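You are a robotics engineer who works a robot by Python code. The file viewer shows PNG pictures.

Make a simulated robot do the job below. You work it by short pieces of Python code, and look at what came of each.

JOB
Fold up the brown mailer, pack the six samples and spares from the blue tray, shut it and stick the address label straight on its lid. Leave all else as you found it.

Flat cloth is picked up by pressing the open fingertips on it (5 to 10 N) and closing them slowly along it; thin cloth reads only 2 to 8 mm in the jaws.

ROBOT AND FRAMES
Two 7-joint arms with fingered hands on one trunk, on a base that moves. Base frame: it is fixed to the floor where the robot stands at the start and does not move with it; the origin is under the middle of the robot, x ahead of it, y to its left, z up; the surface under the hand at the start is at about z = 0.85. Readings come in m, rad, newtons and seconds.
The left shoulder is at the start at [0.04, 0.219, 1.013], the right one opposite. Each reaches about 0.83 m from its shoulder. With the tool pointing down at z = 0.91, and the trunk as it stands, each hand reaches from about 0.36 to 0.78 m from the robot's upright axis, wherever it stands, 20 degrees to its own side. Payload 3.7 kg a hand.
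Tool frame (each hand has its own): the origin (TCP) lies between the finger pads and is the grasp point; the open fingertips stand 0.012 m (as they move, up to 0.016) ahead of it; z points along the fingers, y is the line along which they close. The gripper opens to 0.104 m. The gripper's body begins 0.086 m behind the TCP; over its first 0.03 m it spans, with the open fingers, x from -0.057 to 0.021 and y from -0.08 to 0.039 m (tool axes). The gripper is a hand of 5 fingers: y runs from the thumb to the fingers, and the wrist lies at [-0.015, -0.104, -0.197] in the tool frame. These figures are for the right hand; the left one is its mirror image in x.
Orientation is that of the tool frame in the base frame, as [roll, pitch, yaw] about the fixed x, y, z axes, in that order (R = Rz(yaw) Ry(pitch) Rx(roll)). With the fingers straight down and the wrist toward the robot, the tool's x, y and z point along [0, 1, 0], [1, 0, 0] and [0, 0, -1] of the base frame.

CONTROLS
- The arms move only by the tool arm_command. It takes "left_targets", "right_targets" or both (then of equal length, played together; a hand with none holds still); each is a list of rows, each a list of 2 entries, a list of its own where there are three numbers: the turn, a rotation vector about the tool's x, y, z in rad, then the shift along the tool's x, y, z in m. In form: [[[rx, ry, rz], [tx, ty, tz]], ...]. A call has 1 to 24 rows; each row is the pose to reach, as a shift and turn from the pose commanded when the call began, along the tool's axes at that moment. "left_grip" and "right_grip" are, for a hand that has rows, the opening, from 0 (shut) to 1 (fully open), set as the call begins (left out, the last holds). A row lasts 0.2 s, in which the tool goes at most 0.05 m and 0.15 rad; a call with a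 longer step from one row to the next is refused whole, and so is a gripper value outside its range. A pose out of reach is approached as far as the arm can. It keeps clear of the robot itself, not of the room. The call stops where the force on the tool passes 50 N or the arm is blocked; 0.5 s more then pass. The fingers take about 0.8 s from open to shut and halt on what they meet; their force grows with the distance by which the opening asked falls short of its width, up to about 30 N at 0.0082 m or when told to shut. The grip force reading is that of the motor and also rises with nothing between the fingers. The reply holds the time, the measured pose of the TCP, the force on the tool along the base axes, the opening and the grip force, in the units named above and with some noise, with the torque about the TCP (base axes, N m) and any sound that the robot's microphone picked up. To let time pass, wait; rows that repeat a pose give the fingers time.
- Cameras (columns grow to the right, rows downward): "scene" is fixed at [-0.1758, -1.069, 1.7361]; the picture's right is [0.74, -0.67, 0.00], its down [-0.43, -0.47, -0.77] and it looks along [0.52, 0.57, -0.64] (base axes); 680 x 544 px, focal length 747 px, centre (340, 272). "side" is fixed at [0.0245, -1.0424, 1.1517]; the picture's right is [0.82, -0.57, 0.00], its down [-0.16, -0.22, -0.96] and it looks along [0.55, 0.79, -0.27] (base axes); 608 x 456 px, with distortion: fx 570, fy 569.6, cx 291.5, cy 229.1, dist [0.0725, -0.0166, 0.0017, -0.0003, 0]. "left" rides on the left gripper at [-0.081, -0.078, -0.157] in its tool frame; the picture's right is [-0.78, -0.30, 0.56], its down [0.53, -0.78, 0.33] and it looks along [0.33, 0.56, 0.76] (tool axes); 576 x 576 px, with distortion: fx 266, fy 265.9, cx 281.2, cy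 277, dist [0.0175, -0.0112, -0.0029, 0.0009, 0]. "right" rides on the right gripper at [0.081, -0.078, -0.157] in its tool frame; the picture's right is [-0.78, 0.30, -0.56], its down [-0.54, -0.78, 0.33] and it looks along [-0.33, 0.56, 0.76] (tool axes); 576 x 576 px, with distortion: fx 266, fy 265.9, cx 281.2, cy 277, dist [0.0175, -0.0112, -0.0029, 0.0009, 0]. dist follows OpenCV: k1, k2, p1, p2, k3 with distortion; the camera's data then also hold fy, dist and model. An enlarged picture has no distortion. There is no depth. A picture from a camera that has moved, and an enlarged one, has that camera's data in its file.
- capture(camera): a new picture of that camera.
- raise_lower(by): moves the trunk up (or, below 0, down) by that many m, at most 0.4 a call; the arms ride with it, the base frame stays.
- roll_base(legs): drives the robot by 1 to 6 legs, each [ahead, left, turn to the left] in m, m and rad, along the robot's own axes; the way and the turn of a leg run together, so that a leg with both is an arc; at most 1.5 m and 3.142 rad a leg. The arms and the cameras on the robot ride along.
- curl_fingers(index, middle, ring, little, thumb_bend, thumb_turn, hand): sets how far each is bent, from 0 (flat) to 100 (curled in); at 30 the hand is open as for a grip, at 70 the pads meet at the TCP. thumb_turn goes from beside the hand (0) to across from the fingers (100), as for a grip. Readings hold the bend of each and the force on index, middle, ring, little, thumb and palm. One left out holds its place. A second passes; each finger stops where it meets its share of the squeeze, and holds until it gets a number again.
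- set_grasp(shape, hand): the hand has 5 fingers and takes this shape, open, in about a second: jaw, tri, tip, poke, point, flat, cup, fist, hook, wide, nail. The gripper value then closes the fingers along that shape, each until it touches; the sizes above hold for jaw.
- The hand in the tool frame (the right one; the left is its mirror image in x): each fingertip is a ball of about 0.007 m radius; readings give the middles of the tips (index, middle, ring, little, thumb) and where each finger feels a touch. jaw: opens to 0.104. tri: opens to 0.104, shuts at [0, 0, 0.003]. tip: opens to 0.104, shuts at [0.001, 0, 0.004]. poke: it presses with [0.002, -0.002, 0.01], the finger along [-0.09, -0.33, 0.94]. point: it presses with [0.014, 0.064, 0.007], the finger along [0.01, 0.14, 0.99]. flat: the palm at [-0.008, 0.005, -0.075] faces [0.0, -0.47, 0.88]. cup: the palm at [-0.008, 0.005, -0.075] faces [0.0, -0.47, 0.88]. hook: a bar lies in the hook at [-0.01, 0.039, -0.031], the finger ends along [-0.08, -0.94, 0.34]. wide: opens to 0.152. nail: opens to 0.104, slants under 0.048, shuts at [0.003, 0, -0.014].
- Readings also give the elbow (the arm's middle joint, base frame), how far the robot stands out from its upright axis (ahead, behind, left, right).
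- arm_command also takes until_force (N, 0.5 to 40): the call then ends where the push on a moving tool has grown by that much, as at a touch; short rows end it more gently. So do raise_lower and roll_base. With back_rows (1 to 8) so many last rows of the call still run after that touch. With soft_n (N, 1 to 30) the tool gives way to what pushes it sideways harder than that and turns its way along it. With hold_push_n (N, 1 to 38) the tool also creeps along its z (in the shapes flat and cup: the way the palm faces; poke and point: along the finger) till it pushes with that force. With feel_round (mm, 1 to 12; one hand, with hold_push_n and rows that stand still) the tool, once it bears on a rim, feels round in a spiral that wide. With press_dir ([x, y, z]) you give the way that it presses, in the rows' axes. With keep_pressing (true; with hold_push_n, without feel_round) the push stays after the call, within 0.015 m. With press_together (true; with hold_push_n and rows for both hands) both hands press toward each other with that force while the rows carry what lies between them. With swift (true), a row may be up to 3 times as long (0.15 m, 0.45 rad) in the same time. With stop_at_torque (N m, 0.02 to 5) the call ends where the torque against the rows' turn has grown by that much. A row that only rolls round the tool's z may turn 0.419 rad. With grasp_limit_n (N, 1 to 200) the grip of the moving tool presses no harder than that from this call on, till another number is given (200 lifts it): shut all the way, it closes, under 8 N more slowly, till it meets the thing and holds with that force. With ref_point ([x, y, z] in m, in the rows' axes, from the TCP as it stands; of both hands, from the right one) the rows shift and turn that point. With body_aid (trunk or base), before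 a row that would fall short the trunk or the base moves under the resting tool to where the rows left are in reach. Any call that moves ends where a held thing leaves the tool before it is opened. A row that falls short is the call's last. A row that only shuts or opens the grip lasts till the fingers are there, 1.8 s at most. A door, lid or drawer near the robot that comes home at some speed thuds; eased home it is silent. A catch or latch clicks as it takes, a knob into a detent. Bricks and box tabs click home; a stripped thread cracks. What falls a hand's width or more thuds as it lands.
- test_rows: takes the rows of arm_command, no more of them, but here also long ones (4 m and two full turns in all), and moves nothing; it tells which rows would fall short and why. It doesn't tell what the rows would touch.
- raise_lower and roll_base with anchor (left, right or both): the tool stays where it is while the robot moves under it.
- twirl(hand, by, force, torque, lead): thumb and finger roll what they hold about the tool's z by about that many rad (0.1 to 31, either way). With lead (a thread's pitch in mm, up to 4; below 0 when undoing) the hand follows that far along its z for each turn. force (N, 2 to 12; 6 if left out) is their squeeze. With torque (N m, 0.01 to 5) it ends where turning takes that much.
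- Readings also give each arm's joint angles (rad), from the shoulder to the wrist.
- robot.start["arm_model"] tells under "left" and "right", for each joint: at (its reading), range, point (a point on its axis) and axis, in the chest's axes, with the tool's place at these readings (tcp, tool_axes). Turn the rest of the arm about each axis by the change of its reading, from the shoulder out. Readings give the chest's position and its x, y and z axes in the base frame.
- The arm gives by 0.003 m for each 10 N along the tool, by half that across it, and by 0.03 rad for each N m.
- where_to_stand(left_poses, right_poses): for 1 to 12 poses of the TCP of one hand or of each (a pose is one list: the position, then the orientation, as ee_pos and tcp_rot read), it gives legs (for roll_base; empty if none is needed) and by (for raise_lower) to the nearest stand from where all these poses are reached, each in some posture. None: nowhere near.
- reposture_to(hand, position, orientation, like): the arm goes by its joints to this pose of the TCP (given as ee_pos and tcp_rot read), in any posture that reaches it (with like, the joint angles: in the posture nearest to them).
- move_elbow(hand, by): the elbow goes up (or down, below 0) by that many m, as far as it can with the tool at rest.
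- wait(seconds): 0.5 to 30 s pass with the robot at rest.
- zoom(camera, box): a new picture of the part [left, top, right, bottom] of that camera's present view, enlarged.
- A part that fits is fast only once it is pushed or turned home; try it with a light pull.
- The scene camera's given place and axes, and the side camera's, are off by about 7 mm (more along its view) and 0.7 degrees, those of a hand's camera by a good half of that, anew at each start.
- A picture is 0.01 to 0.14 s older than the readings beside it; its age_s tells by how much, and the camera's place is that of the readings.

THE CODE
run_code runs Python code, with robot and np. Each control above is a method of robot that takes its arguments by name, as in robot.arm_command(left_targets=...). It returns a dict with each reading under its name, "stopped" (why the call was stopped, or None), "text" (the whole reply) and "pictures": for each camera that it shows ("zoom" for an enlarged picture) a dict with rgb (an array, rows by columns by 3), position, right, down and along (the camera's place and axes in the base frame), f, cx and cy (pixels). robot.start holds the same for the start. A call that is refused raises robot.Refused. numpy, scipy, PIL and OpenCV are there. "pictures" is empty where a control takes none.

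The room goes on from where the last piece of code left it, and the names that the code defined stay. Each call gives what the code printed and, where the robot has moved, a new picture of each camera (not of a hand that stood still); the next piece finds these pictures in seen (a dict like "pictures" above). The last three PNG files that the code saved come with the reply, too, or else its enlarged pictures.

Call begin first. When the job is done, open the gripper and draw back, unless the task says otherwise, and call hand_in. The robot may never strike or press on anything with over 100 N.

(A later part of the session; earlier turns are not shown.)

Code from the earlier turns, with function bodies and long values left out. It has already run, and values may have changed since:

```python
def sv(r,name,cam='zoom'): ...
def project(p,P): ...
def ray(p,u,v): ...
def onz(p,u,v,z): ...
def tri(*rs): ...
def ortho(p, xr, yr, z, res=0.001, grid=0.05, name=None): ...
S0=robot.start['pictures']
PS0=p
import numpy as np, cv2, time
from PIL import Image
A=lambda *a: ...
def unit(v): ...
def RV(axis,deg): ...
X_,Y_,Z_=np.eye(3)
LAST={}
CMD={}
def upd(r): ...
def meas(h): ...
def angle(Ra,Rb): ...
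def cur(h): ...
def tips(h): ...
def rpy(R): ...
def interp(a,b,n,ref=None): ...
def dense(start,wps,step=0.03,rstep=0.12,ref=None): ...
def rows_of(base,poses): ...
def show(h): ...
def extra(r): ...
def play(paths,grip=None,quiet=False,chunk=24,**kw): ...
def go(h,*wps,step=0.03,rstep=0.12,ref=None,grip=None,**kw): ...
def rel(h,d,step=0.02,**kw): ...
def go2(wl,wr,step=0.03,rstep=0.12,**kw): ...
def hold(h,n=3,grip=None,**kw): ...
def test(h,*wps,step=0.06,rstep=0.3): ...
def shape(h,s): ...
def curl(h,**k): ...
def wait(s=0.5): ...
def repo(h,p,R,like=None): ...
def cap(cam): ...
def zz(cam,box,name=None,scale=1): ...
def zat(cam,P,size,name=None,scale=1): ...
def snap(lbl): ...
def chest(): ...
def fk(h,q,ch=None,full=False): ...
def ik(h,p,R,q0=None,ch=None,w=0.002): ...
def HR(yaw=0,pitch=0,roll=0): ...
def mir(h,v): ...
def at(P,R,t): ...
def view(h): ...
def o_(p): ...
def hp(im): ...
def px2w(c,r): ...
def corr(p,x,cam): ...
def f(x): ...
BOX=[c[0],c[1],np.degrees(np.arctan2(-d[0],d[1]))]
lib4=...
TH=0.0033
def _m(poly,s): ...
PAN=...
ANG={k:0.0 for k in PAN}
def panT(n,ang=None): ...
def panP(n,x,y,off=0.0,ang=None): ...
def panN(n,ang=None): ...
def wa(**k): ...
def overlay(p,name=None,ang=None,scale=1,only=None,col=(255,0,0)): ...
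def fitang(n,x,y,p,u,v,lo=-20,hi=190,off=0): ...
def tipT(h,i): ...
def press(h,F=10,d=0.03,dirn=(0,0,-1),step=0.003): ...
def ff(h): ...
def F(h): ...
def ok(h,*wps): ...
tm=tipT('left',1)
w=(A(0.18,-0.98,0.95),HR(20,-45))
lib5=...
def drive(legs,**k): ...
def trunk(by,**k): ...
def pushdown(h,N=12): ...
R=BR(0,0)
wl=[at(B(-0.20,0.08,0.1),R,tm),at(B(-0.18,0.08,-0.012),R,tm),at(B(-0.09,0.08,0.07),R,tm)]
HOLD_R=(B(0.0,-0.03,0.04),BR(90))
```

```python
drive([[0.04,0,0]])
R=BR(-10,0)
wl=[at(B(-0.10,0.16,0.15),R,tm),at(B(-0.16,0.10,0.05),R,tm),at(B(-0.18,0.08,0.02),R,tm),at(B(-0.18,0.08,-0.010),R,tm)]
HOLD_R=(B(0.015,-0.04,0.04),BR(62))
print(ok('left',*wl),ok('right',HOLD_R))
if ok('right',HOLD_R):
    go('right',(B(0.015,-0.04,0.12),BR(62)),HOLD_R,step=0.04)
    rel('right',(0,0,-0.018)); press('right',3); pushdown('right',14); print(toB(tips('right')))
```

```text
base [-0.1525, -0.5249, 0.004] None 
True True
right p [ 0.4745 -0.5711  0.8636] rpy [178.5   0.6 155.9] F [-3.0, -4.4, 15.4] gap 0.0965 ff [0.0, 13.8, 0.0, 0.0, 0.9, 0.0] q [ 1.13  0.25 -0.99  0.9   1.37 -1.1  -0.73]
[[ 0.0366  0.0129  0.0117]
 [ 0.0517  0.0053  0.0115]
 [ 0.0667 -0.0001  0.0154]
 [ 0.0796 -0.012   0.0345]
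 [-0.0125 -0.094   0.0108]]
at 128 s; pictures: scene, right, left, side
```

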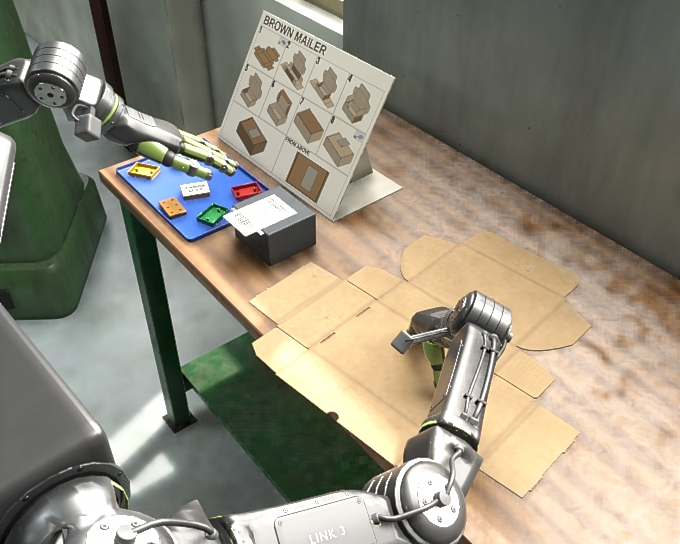

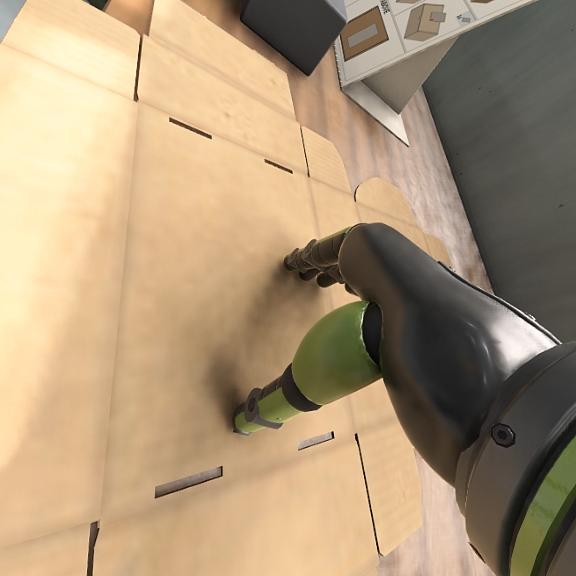

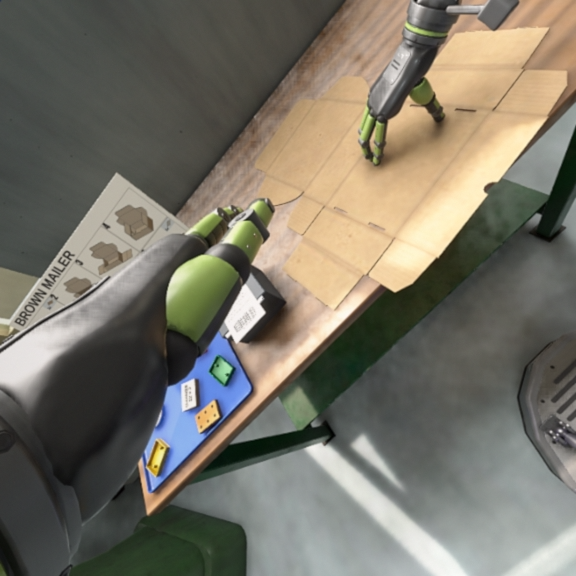

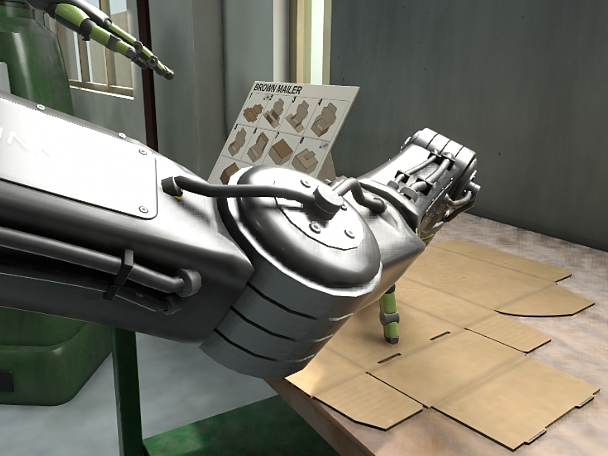

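```python
tm=tipT('left',1); R=BR(-5,0)
go('left',at(B(-0.12,0.20,0.2),R,tm),at(B(-0.17,0.10,0.05),R,tm),at(B(-0.18,0.085,0.02),R,tm),at(B(-0.18,0.085,-0.022),R,tm),step=0.035)
go('left',at(B(-0.147,0.085,-0.022),R,tm),step=0.01); show('left'); print(toB(tips('left'))*1000)
def arcF(th,r=66,y=85,off=-0.009): return panP('front',-81.5-r,y,off,wa(front=th))
for th in (0,10,20,35,50):
    go('left',at(arcF(th),R,tm),step=0.006); r=wait(0.5)
    print(th,F('left'),ff('left'),F('right'),ff('right'))
```

```text
>> SHORT left [-0.0507 -0.1064 -0.2051] 0.007
  >> SHORT left [-0.0012  0.0001 -0.0108] 0.089
left p [ 0.1991 -0.463   0.82  ] rpy [175.5   0.7  90.9] F [-7.9, 10.1, 21.0] gap 0.0003 ff [6.2, 8.9, 5.3, 0.0, 0.1, 0.0] q [ 1.21  0.5  -1.9   2.3   0.31 -1.67  1.92]
[[-155.5274   71.5093    6.2605]
 [-142.1656   96.7886    6.2756]
 [-151.6418  116.5906    7.3094]
 [-178.4062  136.9288    7.5871]
 [-201.4055   43.1194   21.918 ]]
0 [-7.  16.5 29.2] [5.6, 17.8, 6.9, 0.0, 0.0, 0.0] [ 4.2 -2.1 13.6] [0.0, 11.4, 0.1, 0.0, 2.3, 0.0]
10 [-0.7 11.5 27.5] [4.4, 19.8, 5.4, 0.0, 0.1, 0.1] [ 3.3 -2.3 14.6] [0.0, 11.4, 0.0, 0.0, 2.7, 0.0]
20 [ 3.2  9.8 19.7] [0.1, 19.8, 0.1, 0.0, 0.0, 0.0] [-0.1 -3.2 13.6] [0.0, 12.0, 0.1, 0.1, 2.1, 0.0]
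  >> SHORT left [0.003  0.0048 0.008 ] 0.073
35 [-0.1 -1.4  3.2] [0.0, 3.1, 0.0, 0.1, 0.0, 0.0] [-0.2 -1.8 13.1] [0.0, 10.6, 0.0, 0.0, 3.4, 0.0]
50 [-0.2 -0.1 -0.3] [0.0, 0.0, 0.0, 0.0, 0.0, 0.0] [-1.4 -2.6 13.5] [0.1, 11.6, 0.0, 0.0, 2.4, 0.0]
at 144 s; pictures: scene, left, side
```

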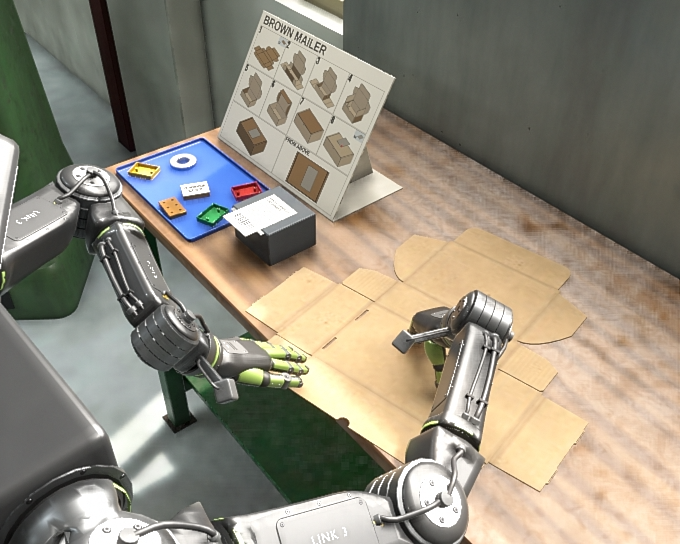

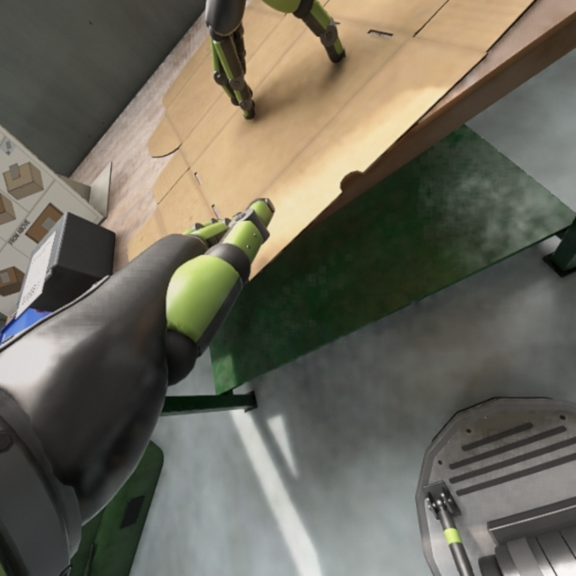

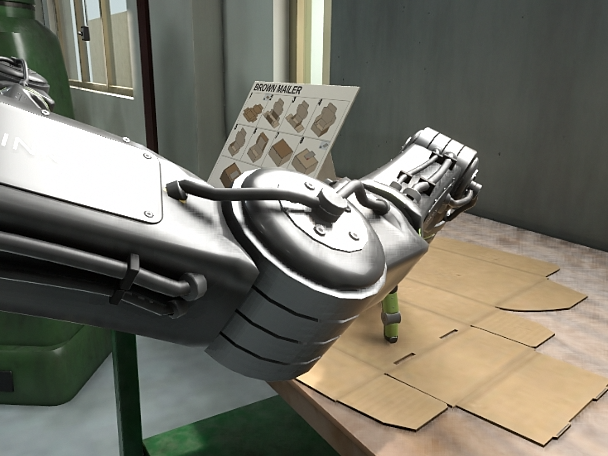

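```python
lib6=r'''
class Halt(Exception): pass
_play0=play if '_play0' not in globals() else _play0
def play(paths,grip=None,quiet=False,chunk=24,check=True,tol=False,**kw):
    if check:
        for h,v in paths.items():
            p0,R0=cur(h)
            if max(np.linalg.norm(p-p0) for p,R in v)<0.012 and max(angle(R,R0) for p,R in v)<0.05: continue
            idx=np.unique(np.round(np.linspace(0,len(v)-1,min(24,len(v)))).astype(int))
            t=robot.test_rows(**{h+'_targets':rows_of(cur(h),[v[i] for i in idx])})['text']
            if 'every row is in reach' not in t: raise Halt('not moved: '+t.split('\n')[0][:420])
    r=_play0(paths,grip,quiet,chunk,**kw)
    if r['stopped'] and not tol and not ('until_force' in kw and r['stopped']!='short'):
        for h in paths: show(h)
        raise Halt('stopped: %s | %s'%(r['stopped'],extra(r)))
    return r
def _hp(im):
    g=cv2.cvtColor(im,cv2.COLOR_RGB2GRAY).astype(np.float32)
    return cv2.GaussianBlur(g,(0,0),1.2)-cv2.GaussianBlur(g,(0,0),7)
FEATB=[(43.4,119.2),(-43.4,119.2),(43.4,-119.2),(-43.4,-119.2),(83,124),(83,-124),(-83,124),(-83,-124),(83,200),(83,-200),(-83,200),(-83,-200),(76,280),(76,-280),(-76,280),(-76,-280),(158.5,115),(158.5,-115),(-150,0)]
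def locate(p,use=None,s=45,upd_=True,thr=0.55):
    global BOX
    im=_hp(orthoB(p,(-0.24,0.24),(-0.36,0.36),0.0033,0.0008,grid=0)); a=[];b=[]
    for i,(x,y) in enumerate(FEATB):
        if use is not None and i not in use: continue
        r=int(round((240-x)/0.8)); c=int(round((360-y)/0.8)); w=28
        T=REFB[r-w:r+w+1,c-w:c+w+1]; I=im[r-w-s:r+w+s+1,c-w-s:c+w+s+1]
        M=cv2.matchTemplate(I,T,cv2.TM_CCOEFF_NORMED); _,mx,_,(j,k)=cv2.minMaxLoc(M)
        if mx>thr: a.append((x,y)); b.append((x-(k-s)*0.8,y-(j-s)*0.8))
    a=np.array(a);b=np.array(b); best=None
    def fit(a,b):
        ca,cb=a.mean(0),b.mean(0); H=(a-ca).T@(b-cb); th=np.arctan2(H[0,1]-H[1,0],H[0,0]+H[1,1])
        R=np.array([[np.cos(th),-np.sin(th)],[np.sin(th),np.cos(th)]]); return th,R,cb-R@ca
    for i in range(len(a)):
        for j in range(i):
            th,R,t=fit(a[[i,j]],b[[i,j]]); inl=np.linalg.norm(a@R.T+t-b,axis=1)<2.5
            if best is None or inl.sum()>best.sum(): best=inl
    if best is None or best.sum()<2: print('locate failed',len(a)); return
    th,R,t=fit(a[best],b[best]); c=B(t[0]/1e3,t[1]/1e3,0)
    new=[c[0],c[1],BOX[2]+np.degrees(th)]
    print('locate',best.sum(),'of',len(a),'shift',t.round(1),round(np.degrees(th),2),'->',np.round(new,4))
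    if upd_: BOX=new
'''
open('lib6.py','w').write(lib6); exec(lib6)
REFB=_hp(orthoB(fixp(PS0,'scene'),(-0.24,0.24),(-0.36,0.36),0.0033,0.0008,grid=0))
p=zz('scene',[235,210,605,506]); locate(p); locate(p)
overlay(p,'a.png',scale=1.5)
show('left')
print(onz(fixp(S0['scene'],'scene'),222,301,0.85),onz(fixp(S0['scene'],'scene'),455,535,0.85))
```

```text
locate 9 of 14 shift [ 2.8 -6.3] 4.58 -> [ 0.4596 -0.5372  8.3094]
locate 10 of 14 shift [ 0.  -0.1] -0.05 -> [ 0.4596 -0.5373  8.2598]
left p [ 0.2123 -0.4603  0.8745] rpy [-179.2   -0.1   88.9] F [-0.2, -0.1, -0.3] gap 0.0003 ff [0.0, 0.0, 0.0, 0.0, 0.0, 0.0] q [ 1.36  0.55 -1.76  2.34  0.62 -1.64  1.8 ]
[ 0.3305 -0.2224  0.85  ] [ 0.2925 -0.79    0.85  ]
at 146 s; pictures: a.png
```

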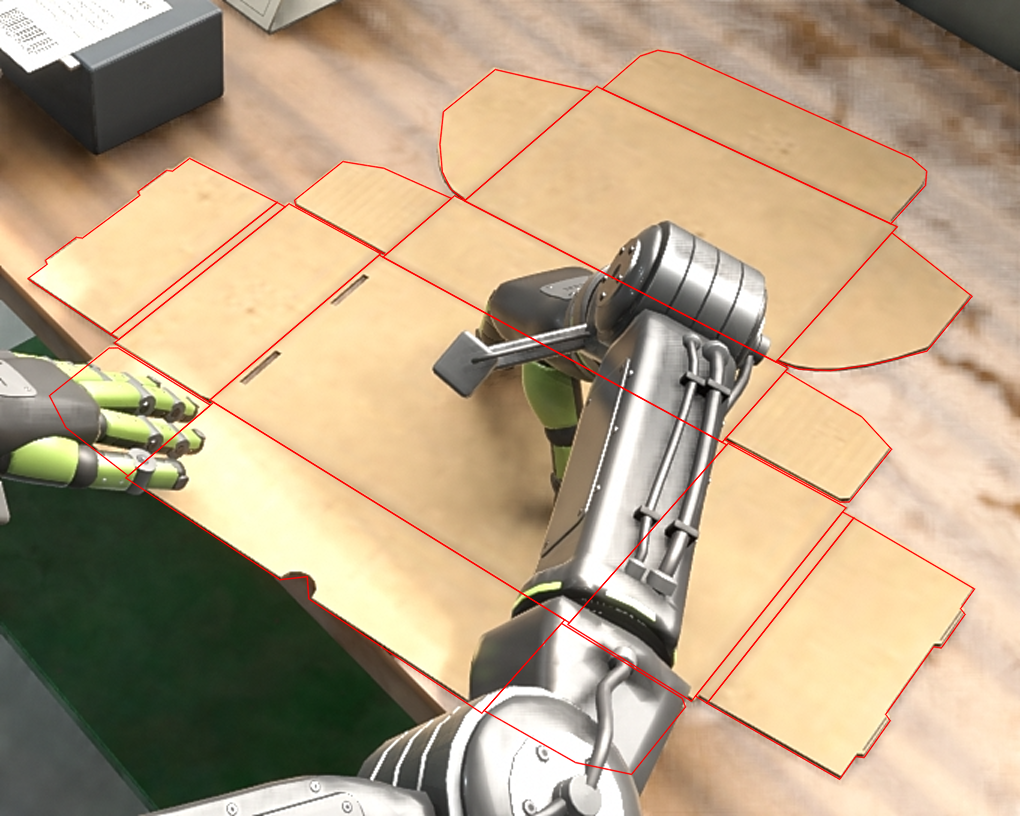

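```python
EDGE=(A(0.3305,-0.2224,0.85),A(0.2925,-0.79,0.85)); print(toB(EDGE[0]),toB(EDGE[1]))
tm=tipT('left',1); R=BR(-8,-8)
go('left',at(B(-0.18,0.085,0.04),R,tm),at(B(-0.18,0.085,-0.024),R,tm),step=0.02)
show('left'); print(toB(tips('left'))*1000)
go('left',at(B(-0.149,0.085,-0.024),R,tm),step=0.008,until_force=3); show('left'); print(toB(tips('left'))*1000)
```

```text
[-0.0825  0.3302  0.    ] [-0.2017 -0.2261  0.    ]
left p [ 0.1619 -0.4895  0.8238] rpy [-171.9   -0.2   90.4] F [0.0, -0.5, -0.1] gap 0.0003 ff [0.0, 0.1, 0.0, 0.0, 0.0, 0.0] q [ 1.24  0.41 -1.82  2.28  0.61 -1.67  1.93]
[[-195.4913   65.9076  -18.5411]
 [-179.0939   85.5561  -22.6934]
 [-183.3626  107.5253  -16.0279]
 [-202.8621  133.5995   -2.1906]
 [-231.0972   41.9528   12.3308]]
left p [ 0.192  -0.4857  0.8242] rpy [-171.9   -0.1   90.4] F [-2.0, -0.2, 0.1] gap 0.0003 ff [0.0, 1.7, 0.0, 0.1, 0.0, 0.1] q [ 1.26  0.45 -1.8   2.21  0.64 -1.59  1.84]
[[-165.1555   65.3591  -18.1187]
 [-150.1465   85.4953  -22.5137]
 [-153.0262  106.9818  -15.6912]
 [-172.5219  133.0833   -1.9003]
 [-200.753    41.4656   12.8104]]
at 152 s; pictures: scene, left, side
```

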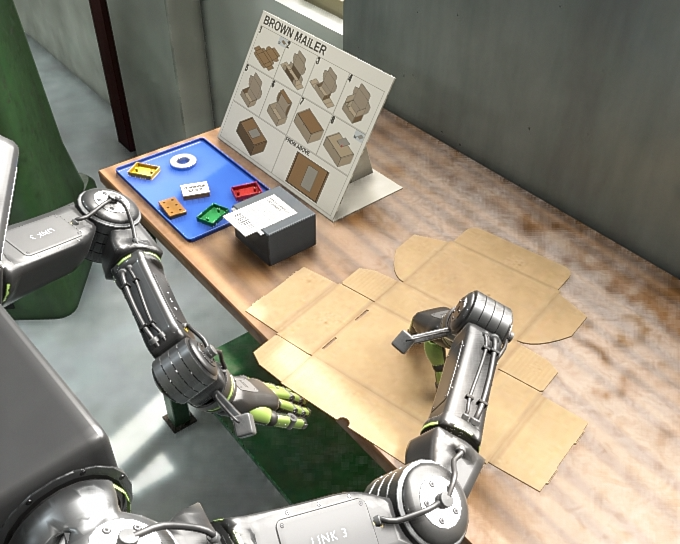

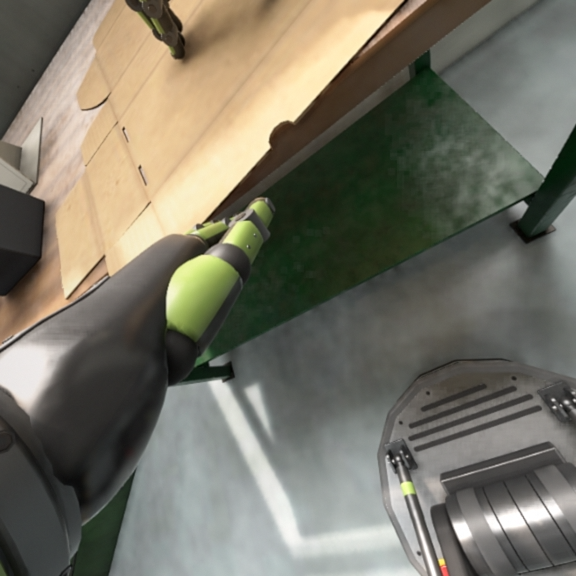

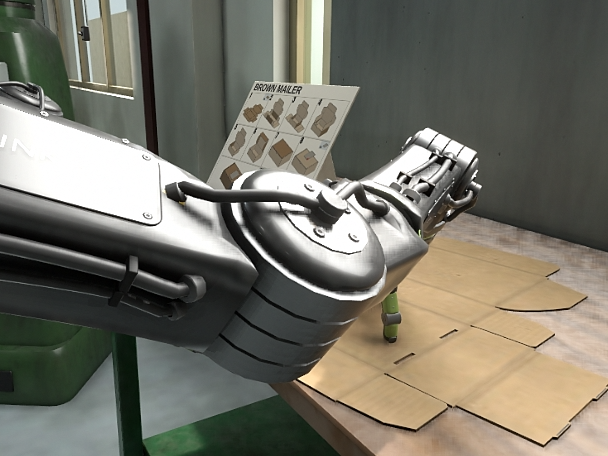

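```python
go('left',at(B(-0.151,0.096,-0.022),R,tm),step=0.008)
for x,z in [(-0.150,-0.010),(-0.150,0.0),(-0.148,0.009),(-0.143,0.016),(-0.136,0.028),(-0.128,0.04)]:
    go('left',at(B(x,0.096,z),R,tm),step=0.005); r=wait(0.5)
    print(x,z,F('left'),ff('left'),F('right'),ff('right'),LAST.get('left_touch'))
    if np.linalg.norm(F('left'))>15: break
```

```text
-0.15 -0.01 [-3.1 -0.1 -0.2] [0.0, 0.0, 2.7, 0.0, 0.0, 0.0] [-1.2 -2.8 13.9] [0.1, 11.5, 0.0, 0.0, 2.4, 0.0] [None, None, [0.0336, 0.0956, -0.0291], None, None]
-0.15 0.0 [-3.9  0.5 -3.1] [0.0, 0.1, 3.7, 0.0, 0.0, 0.1] [ 0.9 -1.3 13.9] [0.0, 10.7, 0.1, 0.0, 2.7, 0.1] [None, None, [0.033, 0.0996, -0.0313], None, None]
-0.148 0.009 [-1.9 -0.2 -2.9] [0.1, 0.1, 4.0, 0.0, 0.0, 0.0] [ 1.8  0.1 13.4] [0.1, 10.0, 0.1, 0.0, 3.7, 0.0] [None, None, [0.0328, 0.0989, -0.0309], None, None]
-0.143 0.016 [-5.5  2.1 -2.3] [0.0, 0.0, 5.9, 0.0, 0.1, 0.1] [ 3.4  0.4 13.3] [0.0, 10.1, 0.0, 0.1, 3.4, 0.0] [None, None, [0.0338, 0.1017, -0.0362], None, None]
-0.136 0.028 [-3.7  2.  -2.8] [0.0, 0.0, 4.0, 0.0, 0.1, 0.0] [ 4.   1.6 13.2] [0.0, 8.5, 0.0, 0.1, 4.8, 0.1] [None, None, [0.0327, 0.1005, -0.0327], None, None]
-0.128 0.04 [-3.   0.3 -2.4] [0.1, 0.0, 4.1, 0.0, 0.0, 0.1] [ 2.3  1.3 13.4] [0.0, 9.3, 0.0, 0.0, 4.2, 0.0] [None, None, [0.0333, 0.101, -0.0317], None, None]
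at 165 s; pictures: scene, left, side
```

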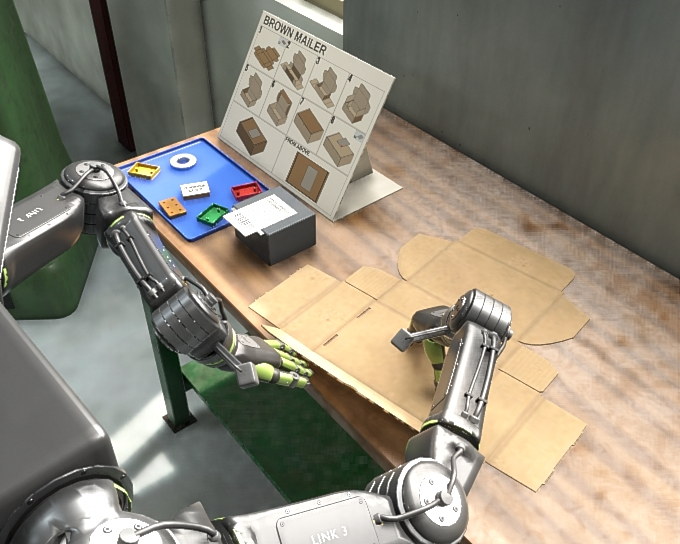

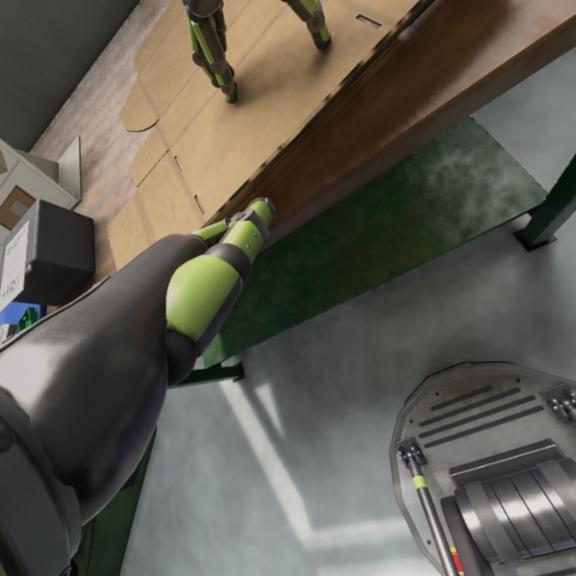

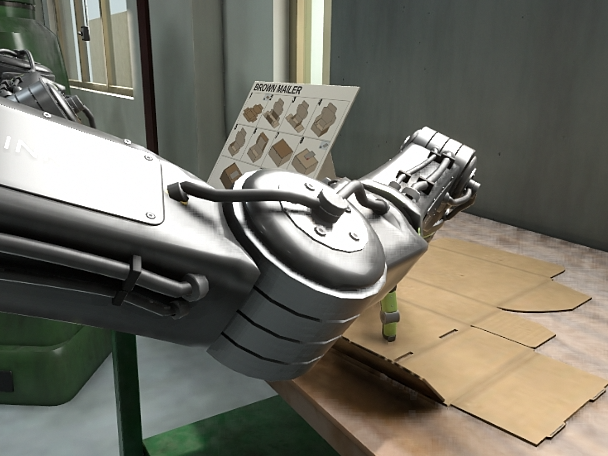

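```python
def look(name='a.png',box=[235,210,605,506],loc=True,use=None,scale=1.5,cam='scene'):
    p=zz(cam,box)
    if loc: locate(p,use=use)
    overlay(p,name,scale=scale); return p
def edgefit(n,p,lo,hi,edges=None,step=1.0,top=3,ang=None):
    """score angle of panel n by image gradient along its outline (children included)"""
    g=cv2.GaussianBlur(p['rgb'].astype(np.float32),(0,0),1.2)
    gx=cv2.Sobel(g,cv2.CV_32F,1,0);gy=cv2.Sobel(g,cv2.CV_32F,0,1)
    H,W=g.shape[:2]; out=[]
    names=edges or [n]
    for t in np.arange(lo,hi,step):
        a=dict(ang or ANG); a[n]=t; sc=[]
        for m in names:
            poly=PAN[m][3]; P=np.array([panP(m,x,y,0,a) for x,y in poly])
            for i in range(len(P)):
                L=np.linalg.norm(P[i]-P[(i+1)%len(P)]); k=max(2,int(L/0.004))
                uv=project(p,np.linspace(P[i],P[(i+1)%len(P)],k)); d=uv[-1]-uv[0]; d/=np.linalg.norm(d)+1e-9
                u=np.round(uv).astype(int); m_=(u[:,0]>=0)&(u[:,0]<W)&(u[:,1]>=0)&(u[:,1]<H); u=u[m_]
                v=np.linalg.norm(gx[u[:,1],u[:,0]]*d[1]-gy[u[:,1],u[:,0]]*d[0],axis=1); sc+=list(np.minimum(v,80))
        out.append((np.mean(sc),t))
    s=np.array([o[0] for o in out]); pk=[i for i in range(len(s)) if s[i]==s[max(0,i-3):i+4].max()]
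    pk=sorted(pk,key=lambda i:-s[i])[:top]
    return [(float(out[i][1]),round(float(s[i]),1)) for i in pk]
import inspect
p=zz('scene',[235,210,605,506]); locate(p)
print('loaded',edgefit('front',p,20,80,['front','feL','feR']))
rel('left',(-0.04,0,0))
wait(1); p=zz('scene',[235,210,605,506]); locate(p)
e=edgefit('front',p,0,80,['front','feL','feR']); print('free',e); ANG['front']=e[0][0]
overlay(p,'a.png',scale=1.5)
wait(5); p=zz('scene',[235,210,605,506]); print('later',edgefit('front',p,0,80,['front','feL','feR']))
```

```text
locate 8 of 13 shift [3.3 1.5] -1.44 -> [ 0.4627 -0.5353  6.8167]
loaded [(56.0, 68.9), (47.0, 61.9), (20.0, 47.7)]
locate 8 of 15 shift [0. 0.] 0.0 -> [ 0.4627 -0.5353  6.8167]
free [(56.0, 69.8), (29.0, 56.9), (1.0, 43.9)]
later [(56.0, 70.9), (29.0, 58.2), (2.0, 43.6)]
at 176 s; pictures: scene, left, side, a.png
```

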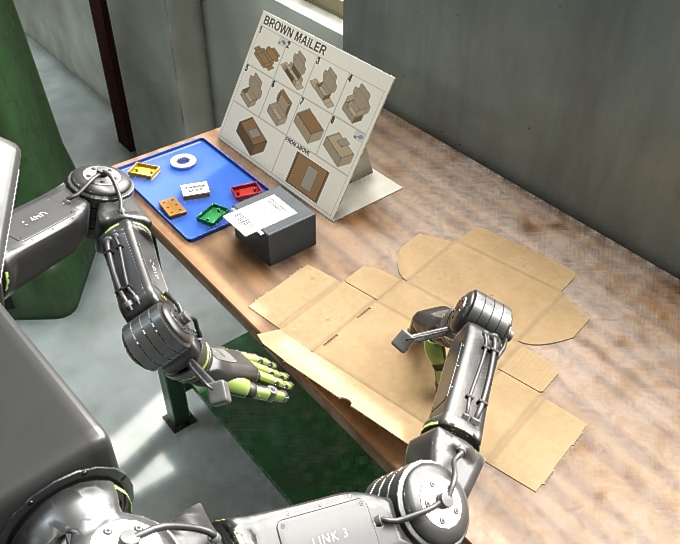

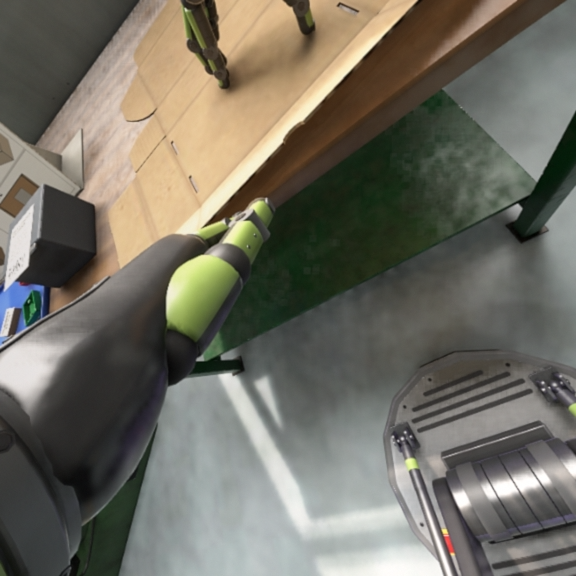

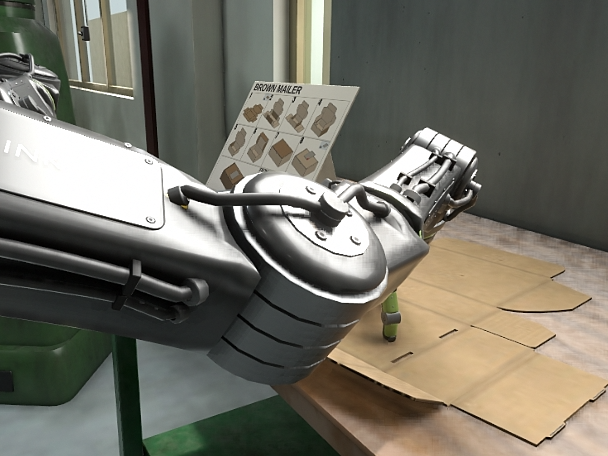

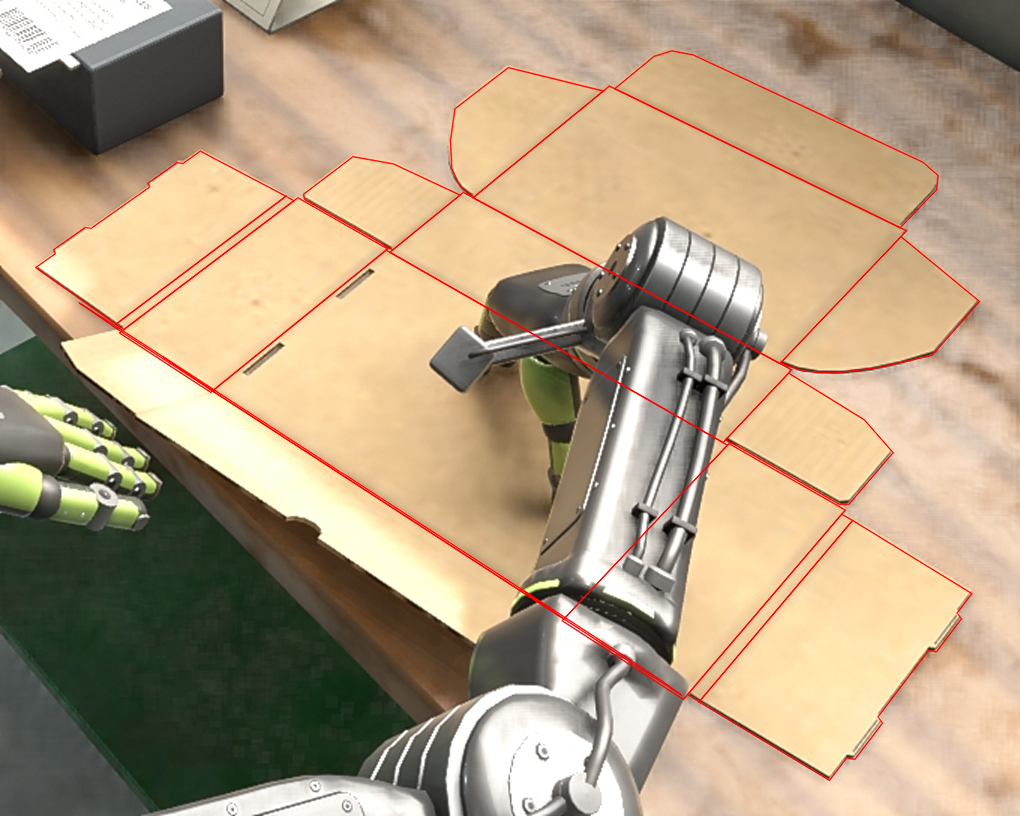

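```python
ANG['front']=29
pushdown('right',20)
R=BR(-8,-8); tm=tipT('left',1)
def arcF(th,r=60,y=35,off=-0.0095): return panP('front',-81.5-r,y,off,wa(front=th))
go('left',at(B(-0.17,0.035,0.02),R,tm),at(arcF(25),R,tm),step=0.015)
for ths in ((35,45,55),(65,75,85),(95,102,108)):
    go('left',*[at(arcF(t),R,tm) for t in ths],step=0.005); wait(0.5)
    print(ths[-1],F('left'),ff('left'),F('right'),ff('right'))
    if np.linalg.norm(F('left'))>15: break
p=zz('scene',[235,210,605,506]); locate(p)
e=edgefit('front',p,70,130,['front','feL','feR']); print('loaded',e)
rel('left',(-0.045,0,0))
wait(1); p=zz('scene',[235,210,605,506]); locate(p)
e=edgefit('front',p,65,130,['front','feL','feR']); print('free',e); ANG['front']=e[0][0]
overlay(p,'a.png',scale=1.5);
```

```text
right p [ 0.4745 -0.5703  0.8628] rpy [178.8   0.7 155.5] F [0.5, 0.1, 19.4] gap 0.0932 ff [0.0, 12.4, 0.1, 0.1, 7.3, 0.0] q [ 1.14  0.24 -0.99  0.9   1.37 -1.11 -0.72]
55 [ 0.6  0.2 -6. ] [0.1, 0.1, 7.3, 0.0, 0.0, 0.0] [-0.3 -0.2 20.2] [0.0, 12.0, 0.0, 0.0, 7.9, 0.0]
85 [-3.2 -0.1 -2.1] [0.0, 1.8, 1.5, 0.0, 0.0, 0.0] [ 0.8 -0.7 19.7] [0.0, 12.4, 0.1, 0.0, 6.9, 0.0]
108 [-3.6 -0.9 -2.4] [0.0, 4.5, 0.0, 0.0, 0.1, 0.1] [ 0.  -1.1 19.4] [0.0, 13.0, 0.0, 0.1, 6.2, 0.0]
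locate 7 of 11 shift [-0.   0.1] -0.0 -> [ 0.4626 -0.5352  6.813 ]
loaded [(107.0, 56.6), (73.0, 43.8), (78.0, 42.0)]
locate 7 of 11 shift [0. 0.] 0.0 -> [ 0.4626 -0.5352  6.813 ]
free [(75.0, 59.9), (65.0, 47.7), (100.0, 34.8)]
at 193 s; pictures: scene, left, side, a.png
```

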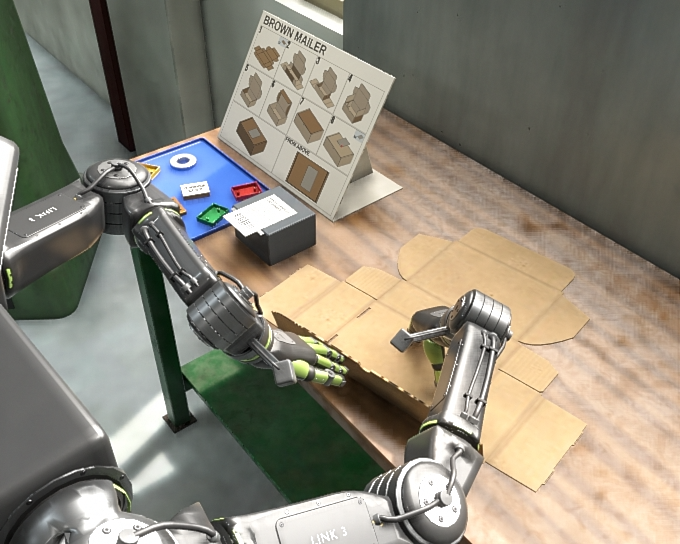

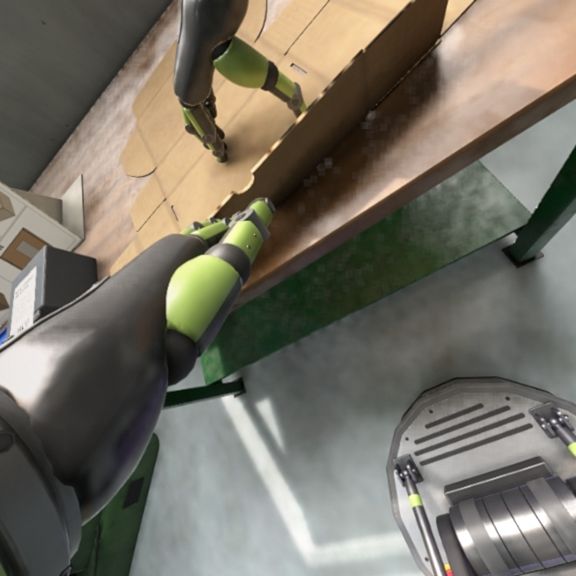

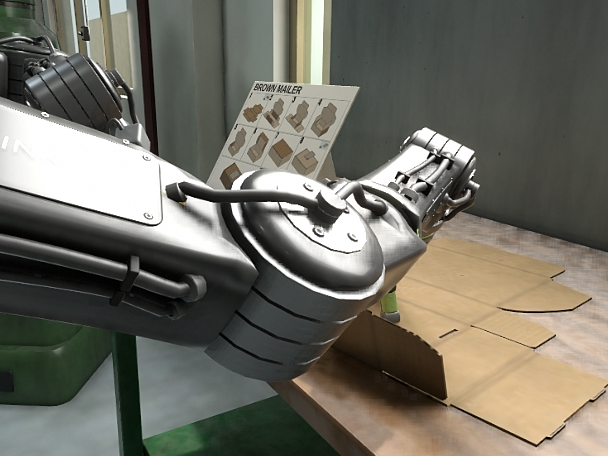

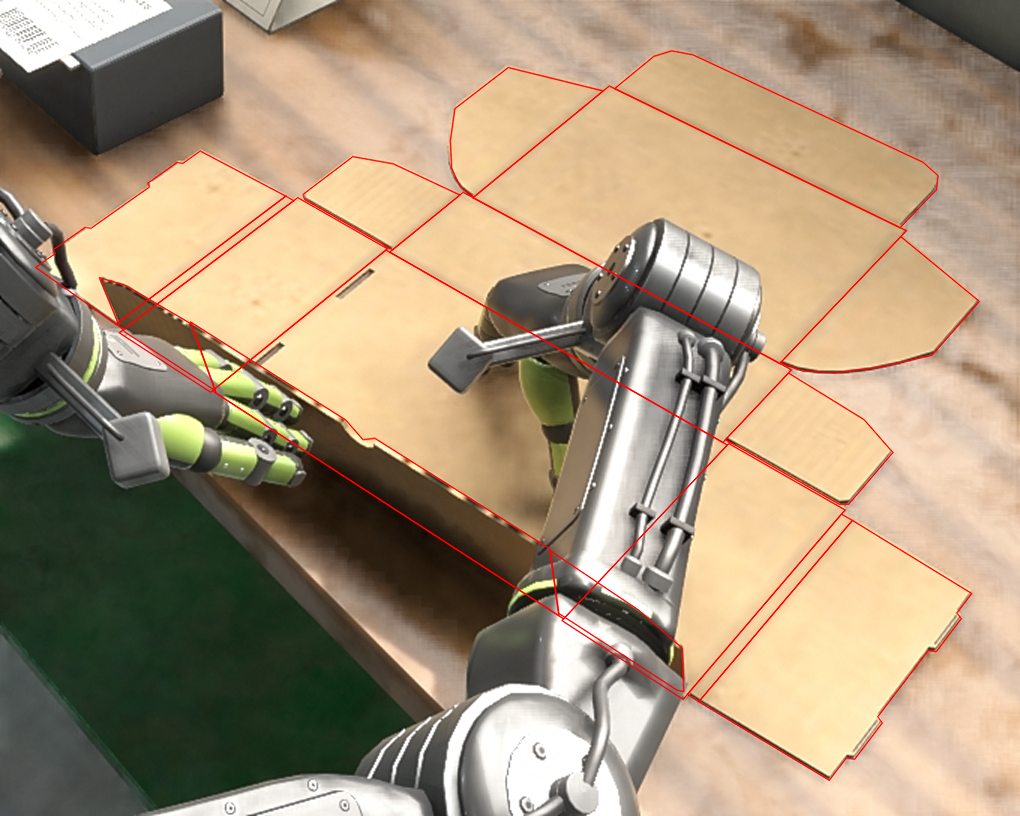

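```python
go('left',*[at(arcF(t),R,tm) for t in (75,85,95,105)],step=0.01)
for ths in ((112,120),(125,130)):
    go('left',*[at(arcF(t),R,tm) for t in ths],step=0.005); wait(0.5)
    print(ths[-1],F('left'),ff('left'),F('right'),ff('right'))
    if np.linalg.norm(F('left'))>15: break
p=zz('scene',[235,210,605,506])
e=edgefit('front',p,100,140,['front','feL','feR']); print('loaded',e)
go('left',*[at(arcF(t),R,tm) for t in (115,100,85,70)],step=0.015)
wait(1); p=zz('scene',[235,210,605,506]); locate(p)
e=edgefit('front',p,70,130,['front','feL','feR']); print('free',e); ANG['front']=e[0][0]
overlay(p,'a.png',scale=1.5);
```

```text
120 [-4.4 -0.6 -1.5] [0.0, 5.0, 0.0, 0.0, 0.0, 0.1] [ 1.1 -1.3 20.1] [0.1, 12.9, 0.0, 0.1, 7.8, 0.1]
130 [-7.5 -0.4 -2. ] [0.0, 7.5, 0.0, 0.0, 0.0, 0.0] [ 0.9 -0.9 20.2] [0.0, 13.3, 0.0, 0.1, 7.3, 0.1]
loaded [(127.0, 57.9), (102.0, 50.2), (106.0, 50.0)]
locate 7 of 11 shift [0.  0.1] -0.05 -> [ 0.4627 -0.5351  6.7626]
free [(81.0, 57.3), (92.0, 36.0), (103.0, 35.5)]
at 204 s; pictures: scene, left, side, a.png
```

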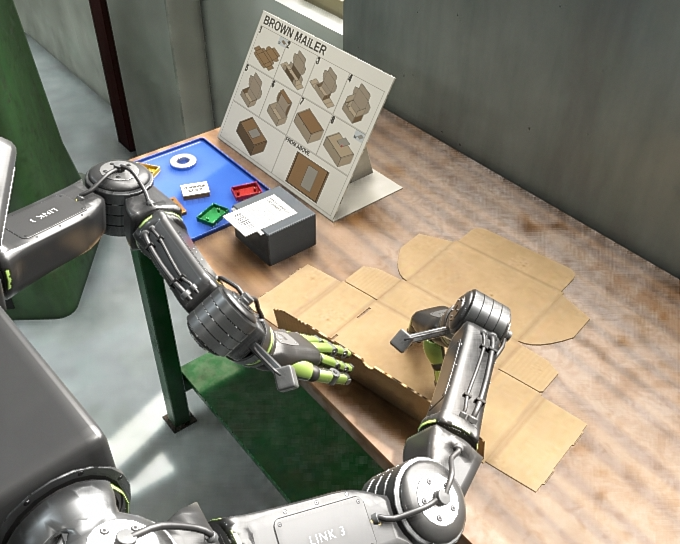

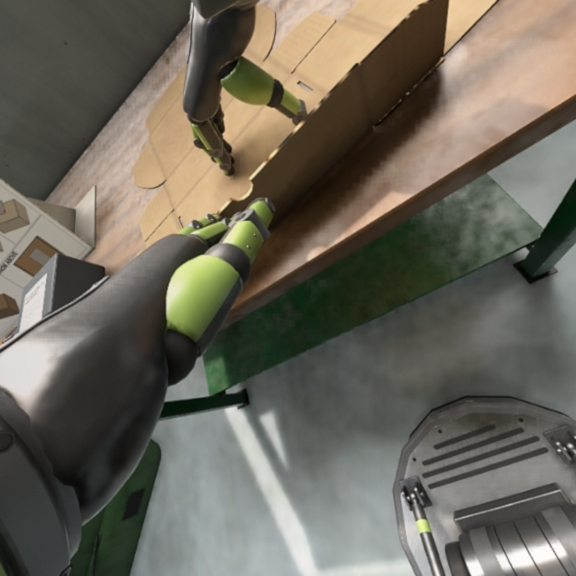

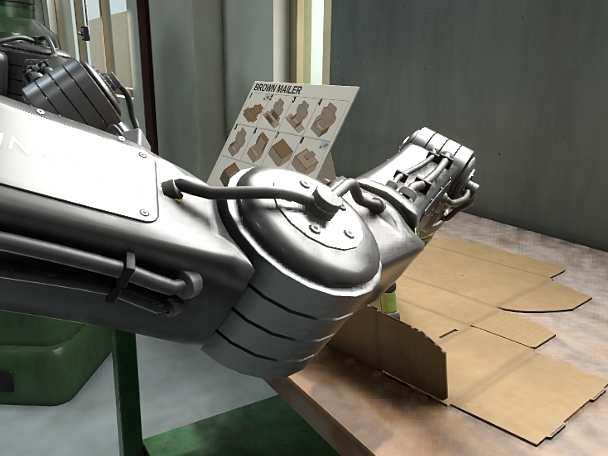

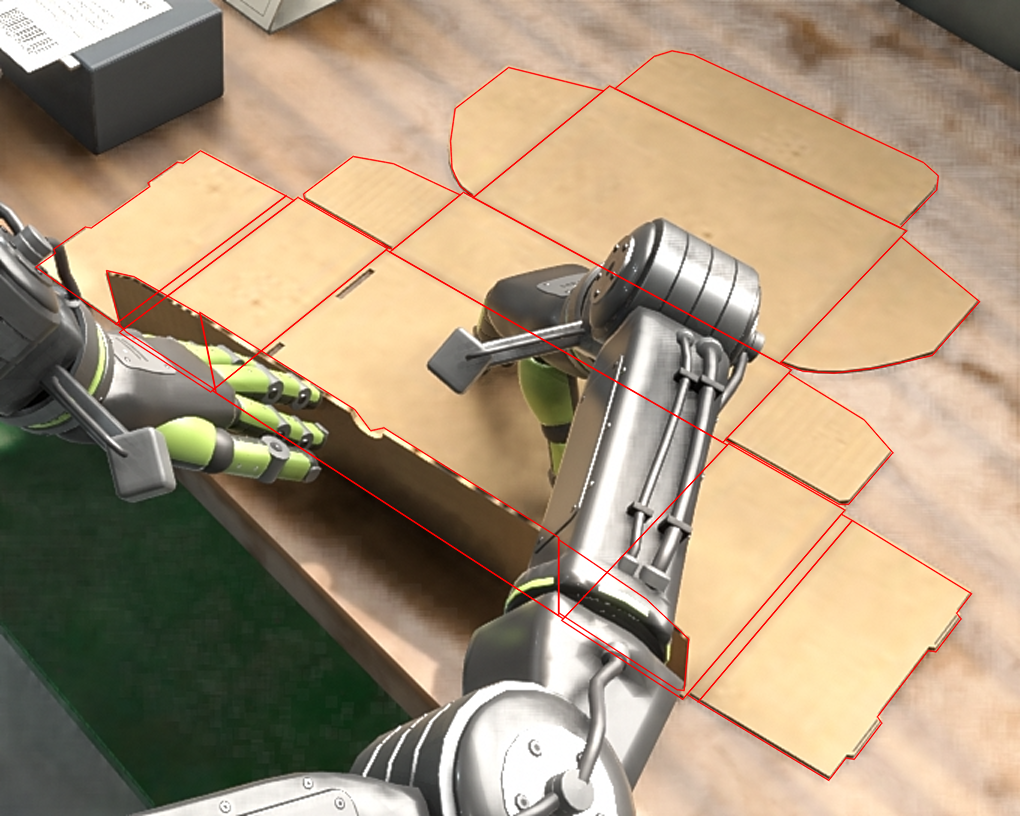

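```python
go('left',*[at(arcF(t),R,tm) for t in (85,95,105,115)],step=0.01)
go('left',*[at(arcF(t),R,tm) for t in (120,125)],step=0.005)
for i in range(3):
    wait(4); print(F('left'),ff('left'))
p=zz('scene',[235,210,605,506])
e=edgefit('front',p,100,140,['front','feL','feR']); print('loaded',e)
go('left',*[at(arcF(t),R,tm) for t in (115,100,85,70)],step=0.015)
wait(1); p=zz('scene',[235,210,605,506]); locate(p)
e=edgefit('front',p,70,130,['front','feL','feR'],step=0.5); print('free',e); ANG['front']=e[0][0]
```

```text
[ 9.5  4.3 18.5] [0.1, 21.4, 0.0, 0.0, 0.0, 0.0]
[ 8.4  3.7 16.9] [0.0, 21.1, 0.0, 0.0, 0.0, 0.0]
[ 8.7  4.6 18.4] [0.1, 20.9, 0.0, 0.1, 0.0, 0.1]
loaded [(126.0, 57.5), (101.0, 52.0)]
  >> SHORT left [ 0.0076  0.0019 -0.011 ] 0.035
left p [ 0.2352 -0.5238  0.9142] rpy [-174.     0.2   88.7] F [-10.7, 4.3, 29.5] gap 0.0003 ff [0.0, 30.9, 0.1, 0.0, 0.0, 0.0] q [ 1.45  0.35 -1.62  2.11  0.9  -1.64  1.73]
Traceback (most recent call last):
  File "code26", line 7, in <module>
    go('left',*[at(arcF(t),R,tm) for t in (115,100,85,70)],step=0.015)
    ~~^^^^^^^^^^^^^^^^^^^^^^^^^^^^^^^^^^^^^^^^^^^^^^^^^^^^^^^^^^^^^^^^
Halt: stopped: short |
at 224 s; pictures: scene, left, side, 248_zoom.png
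```

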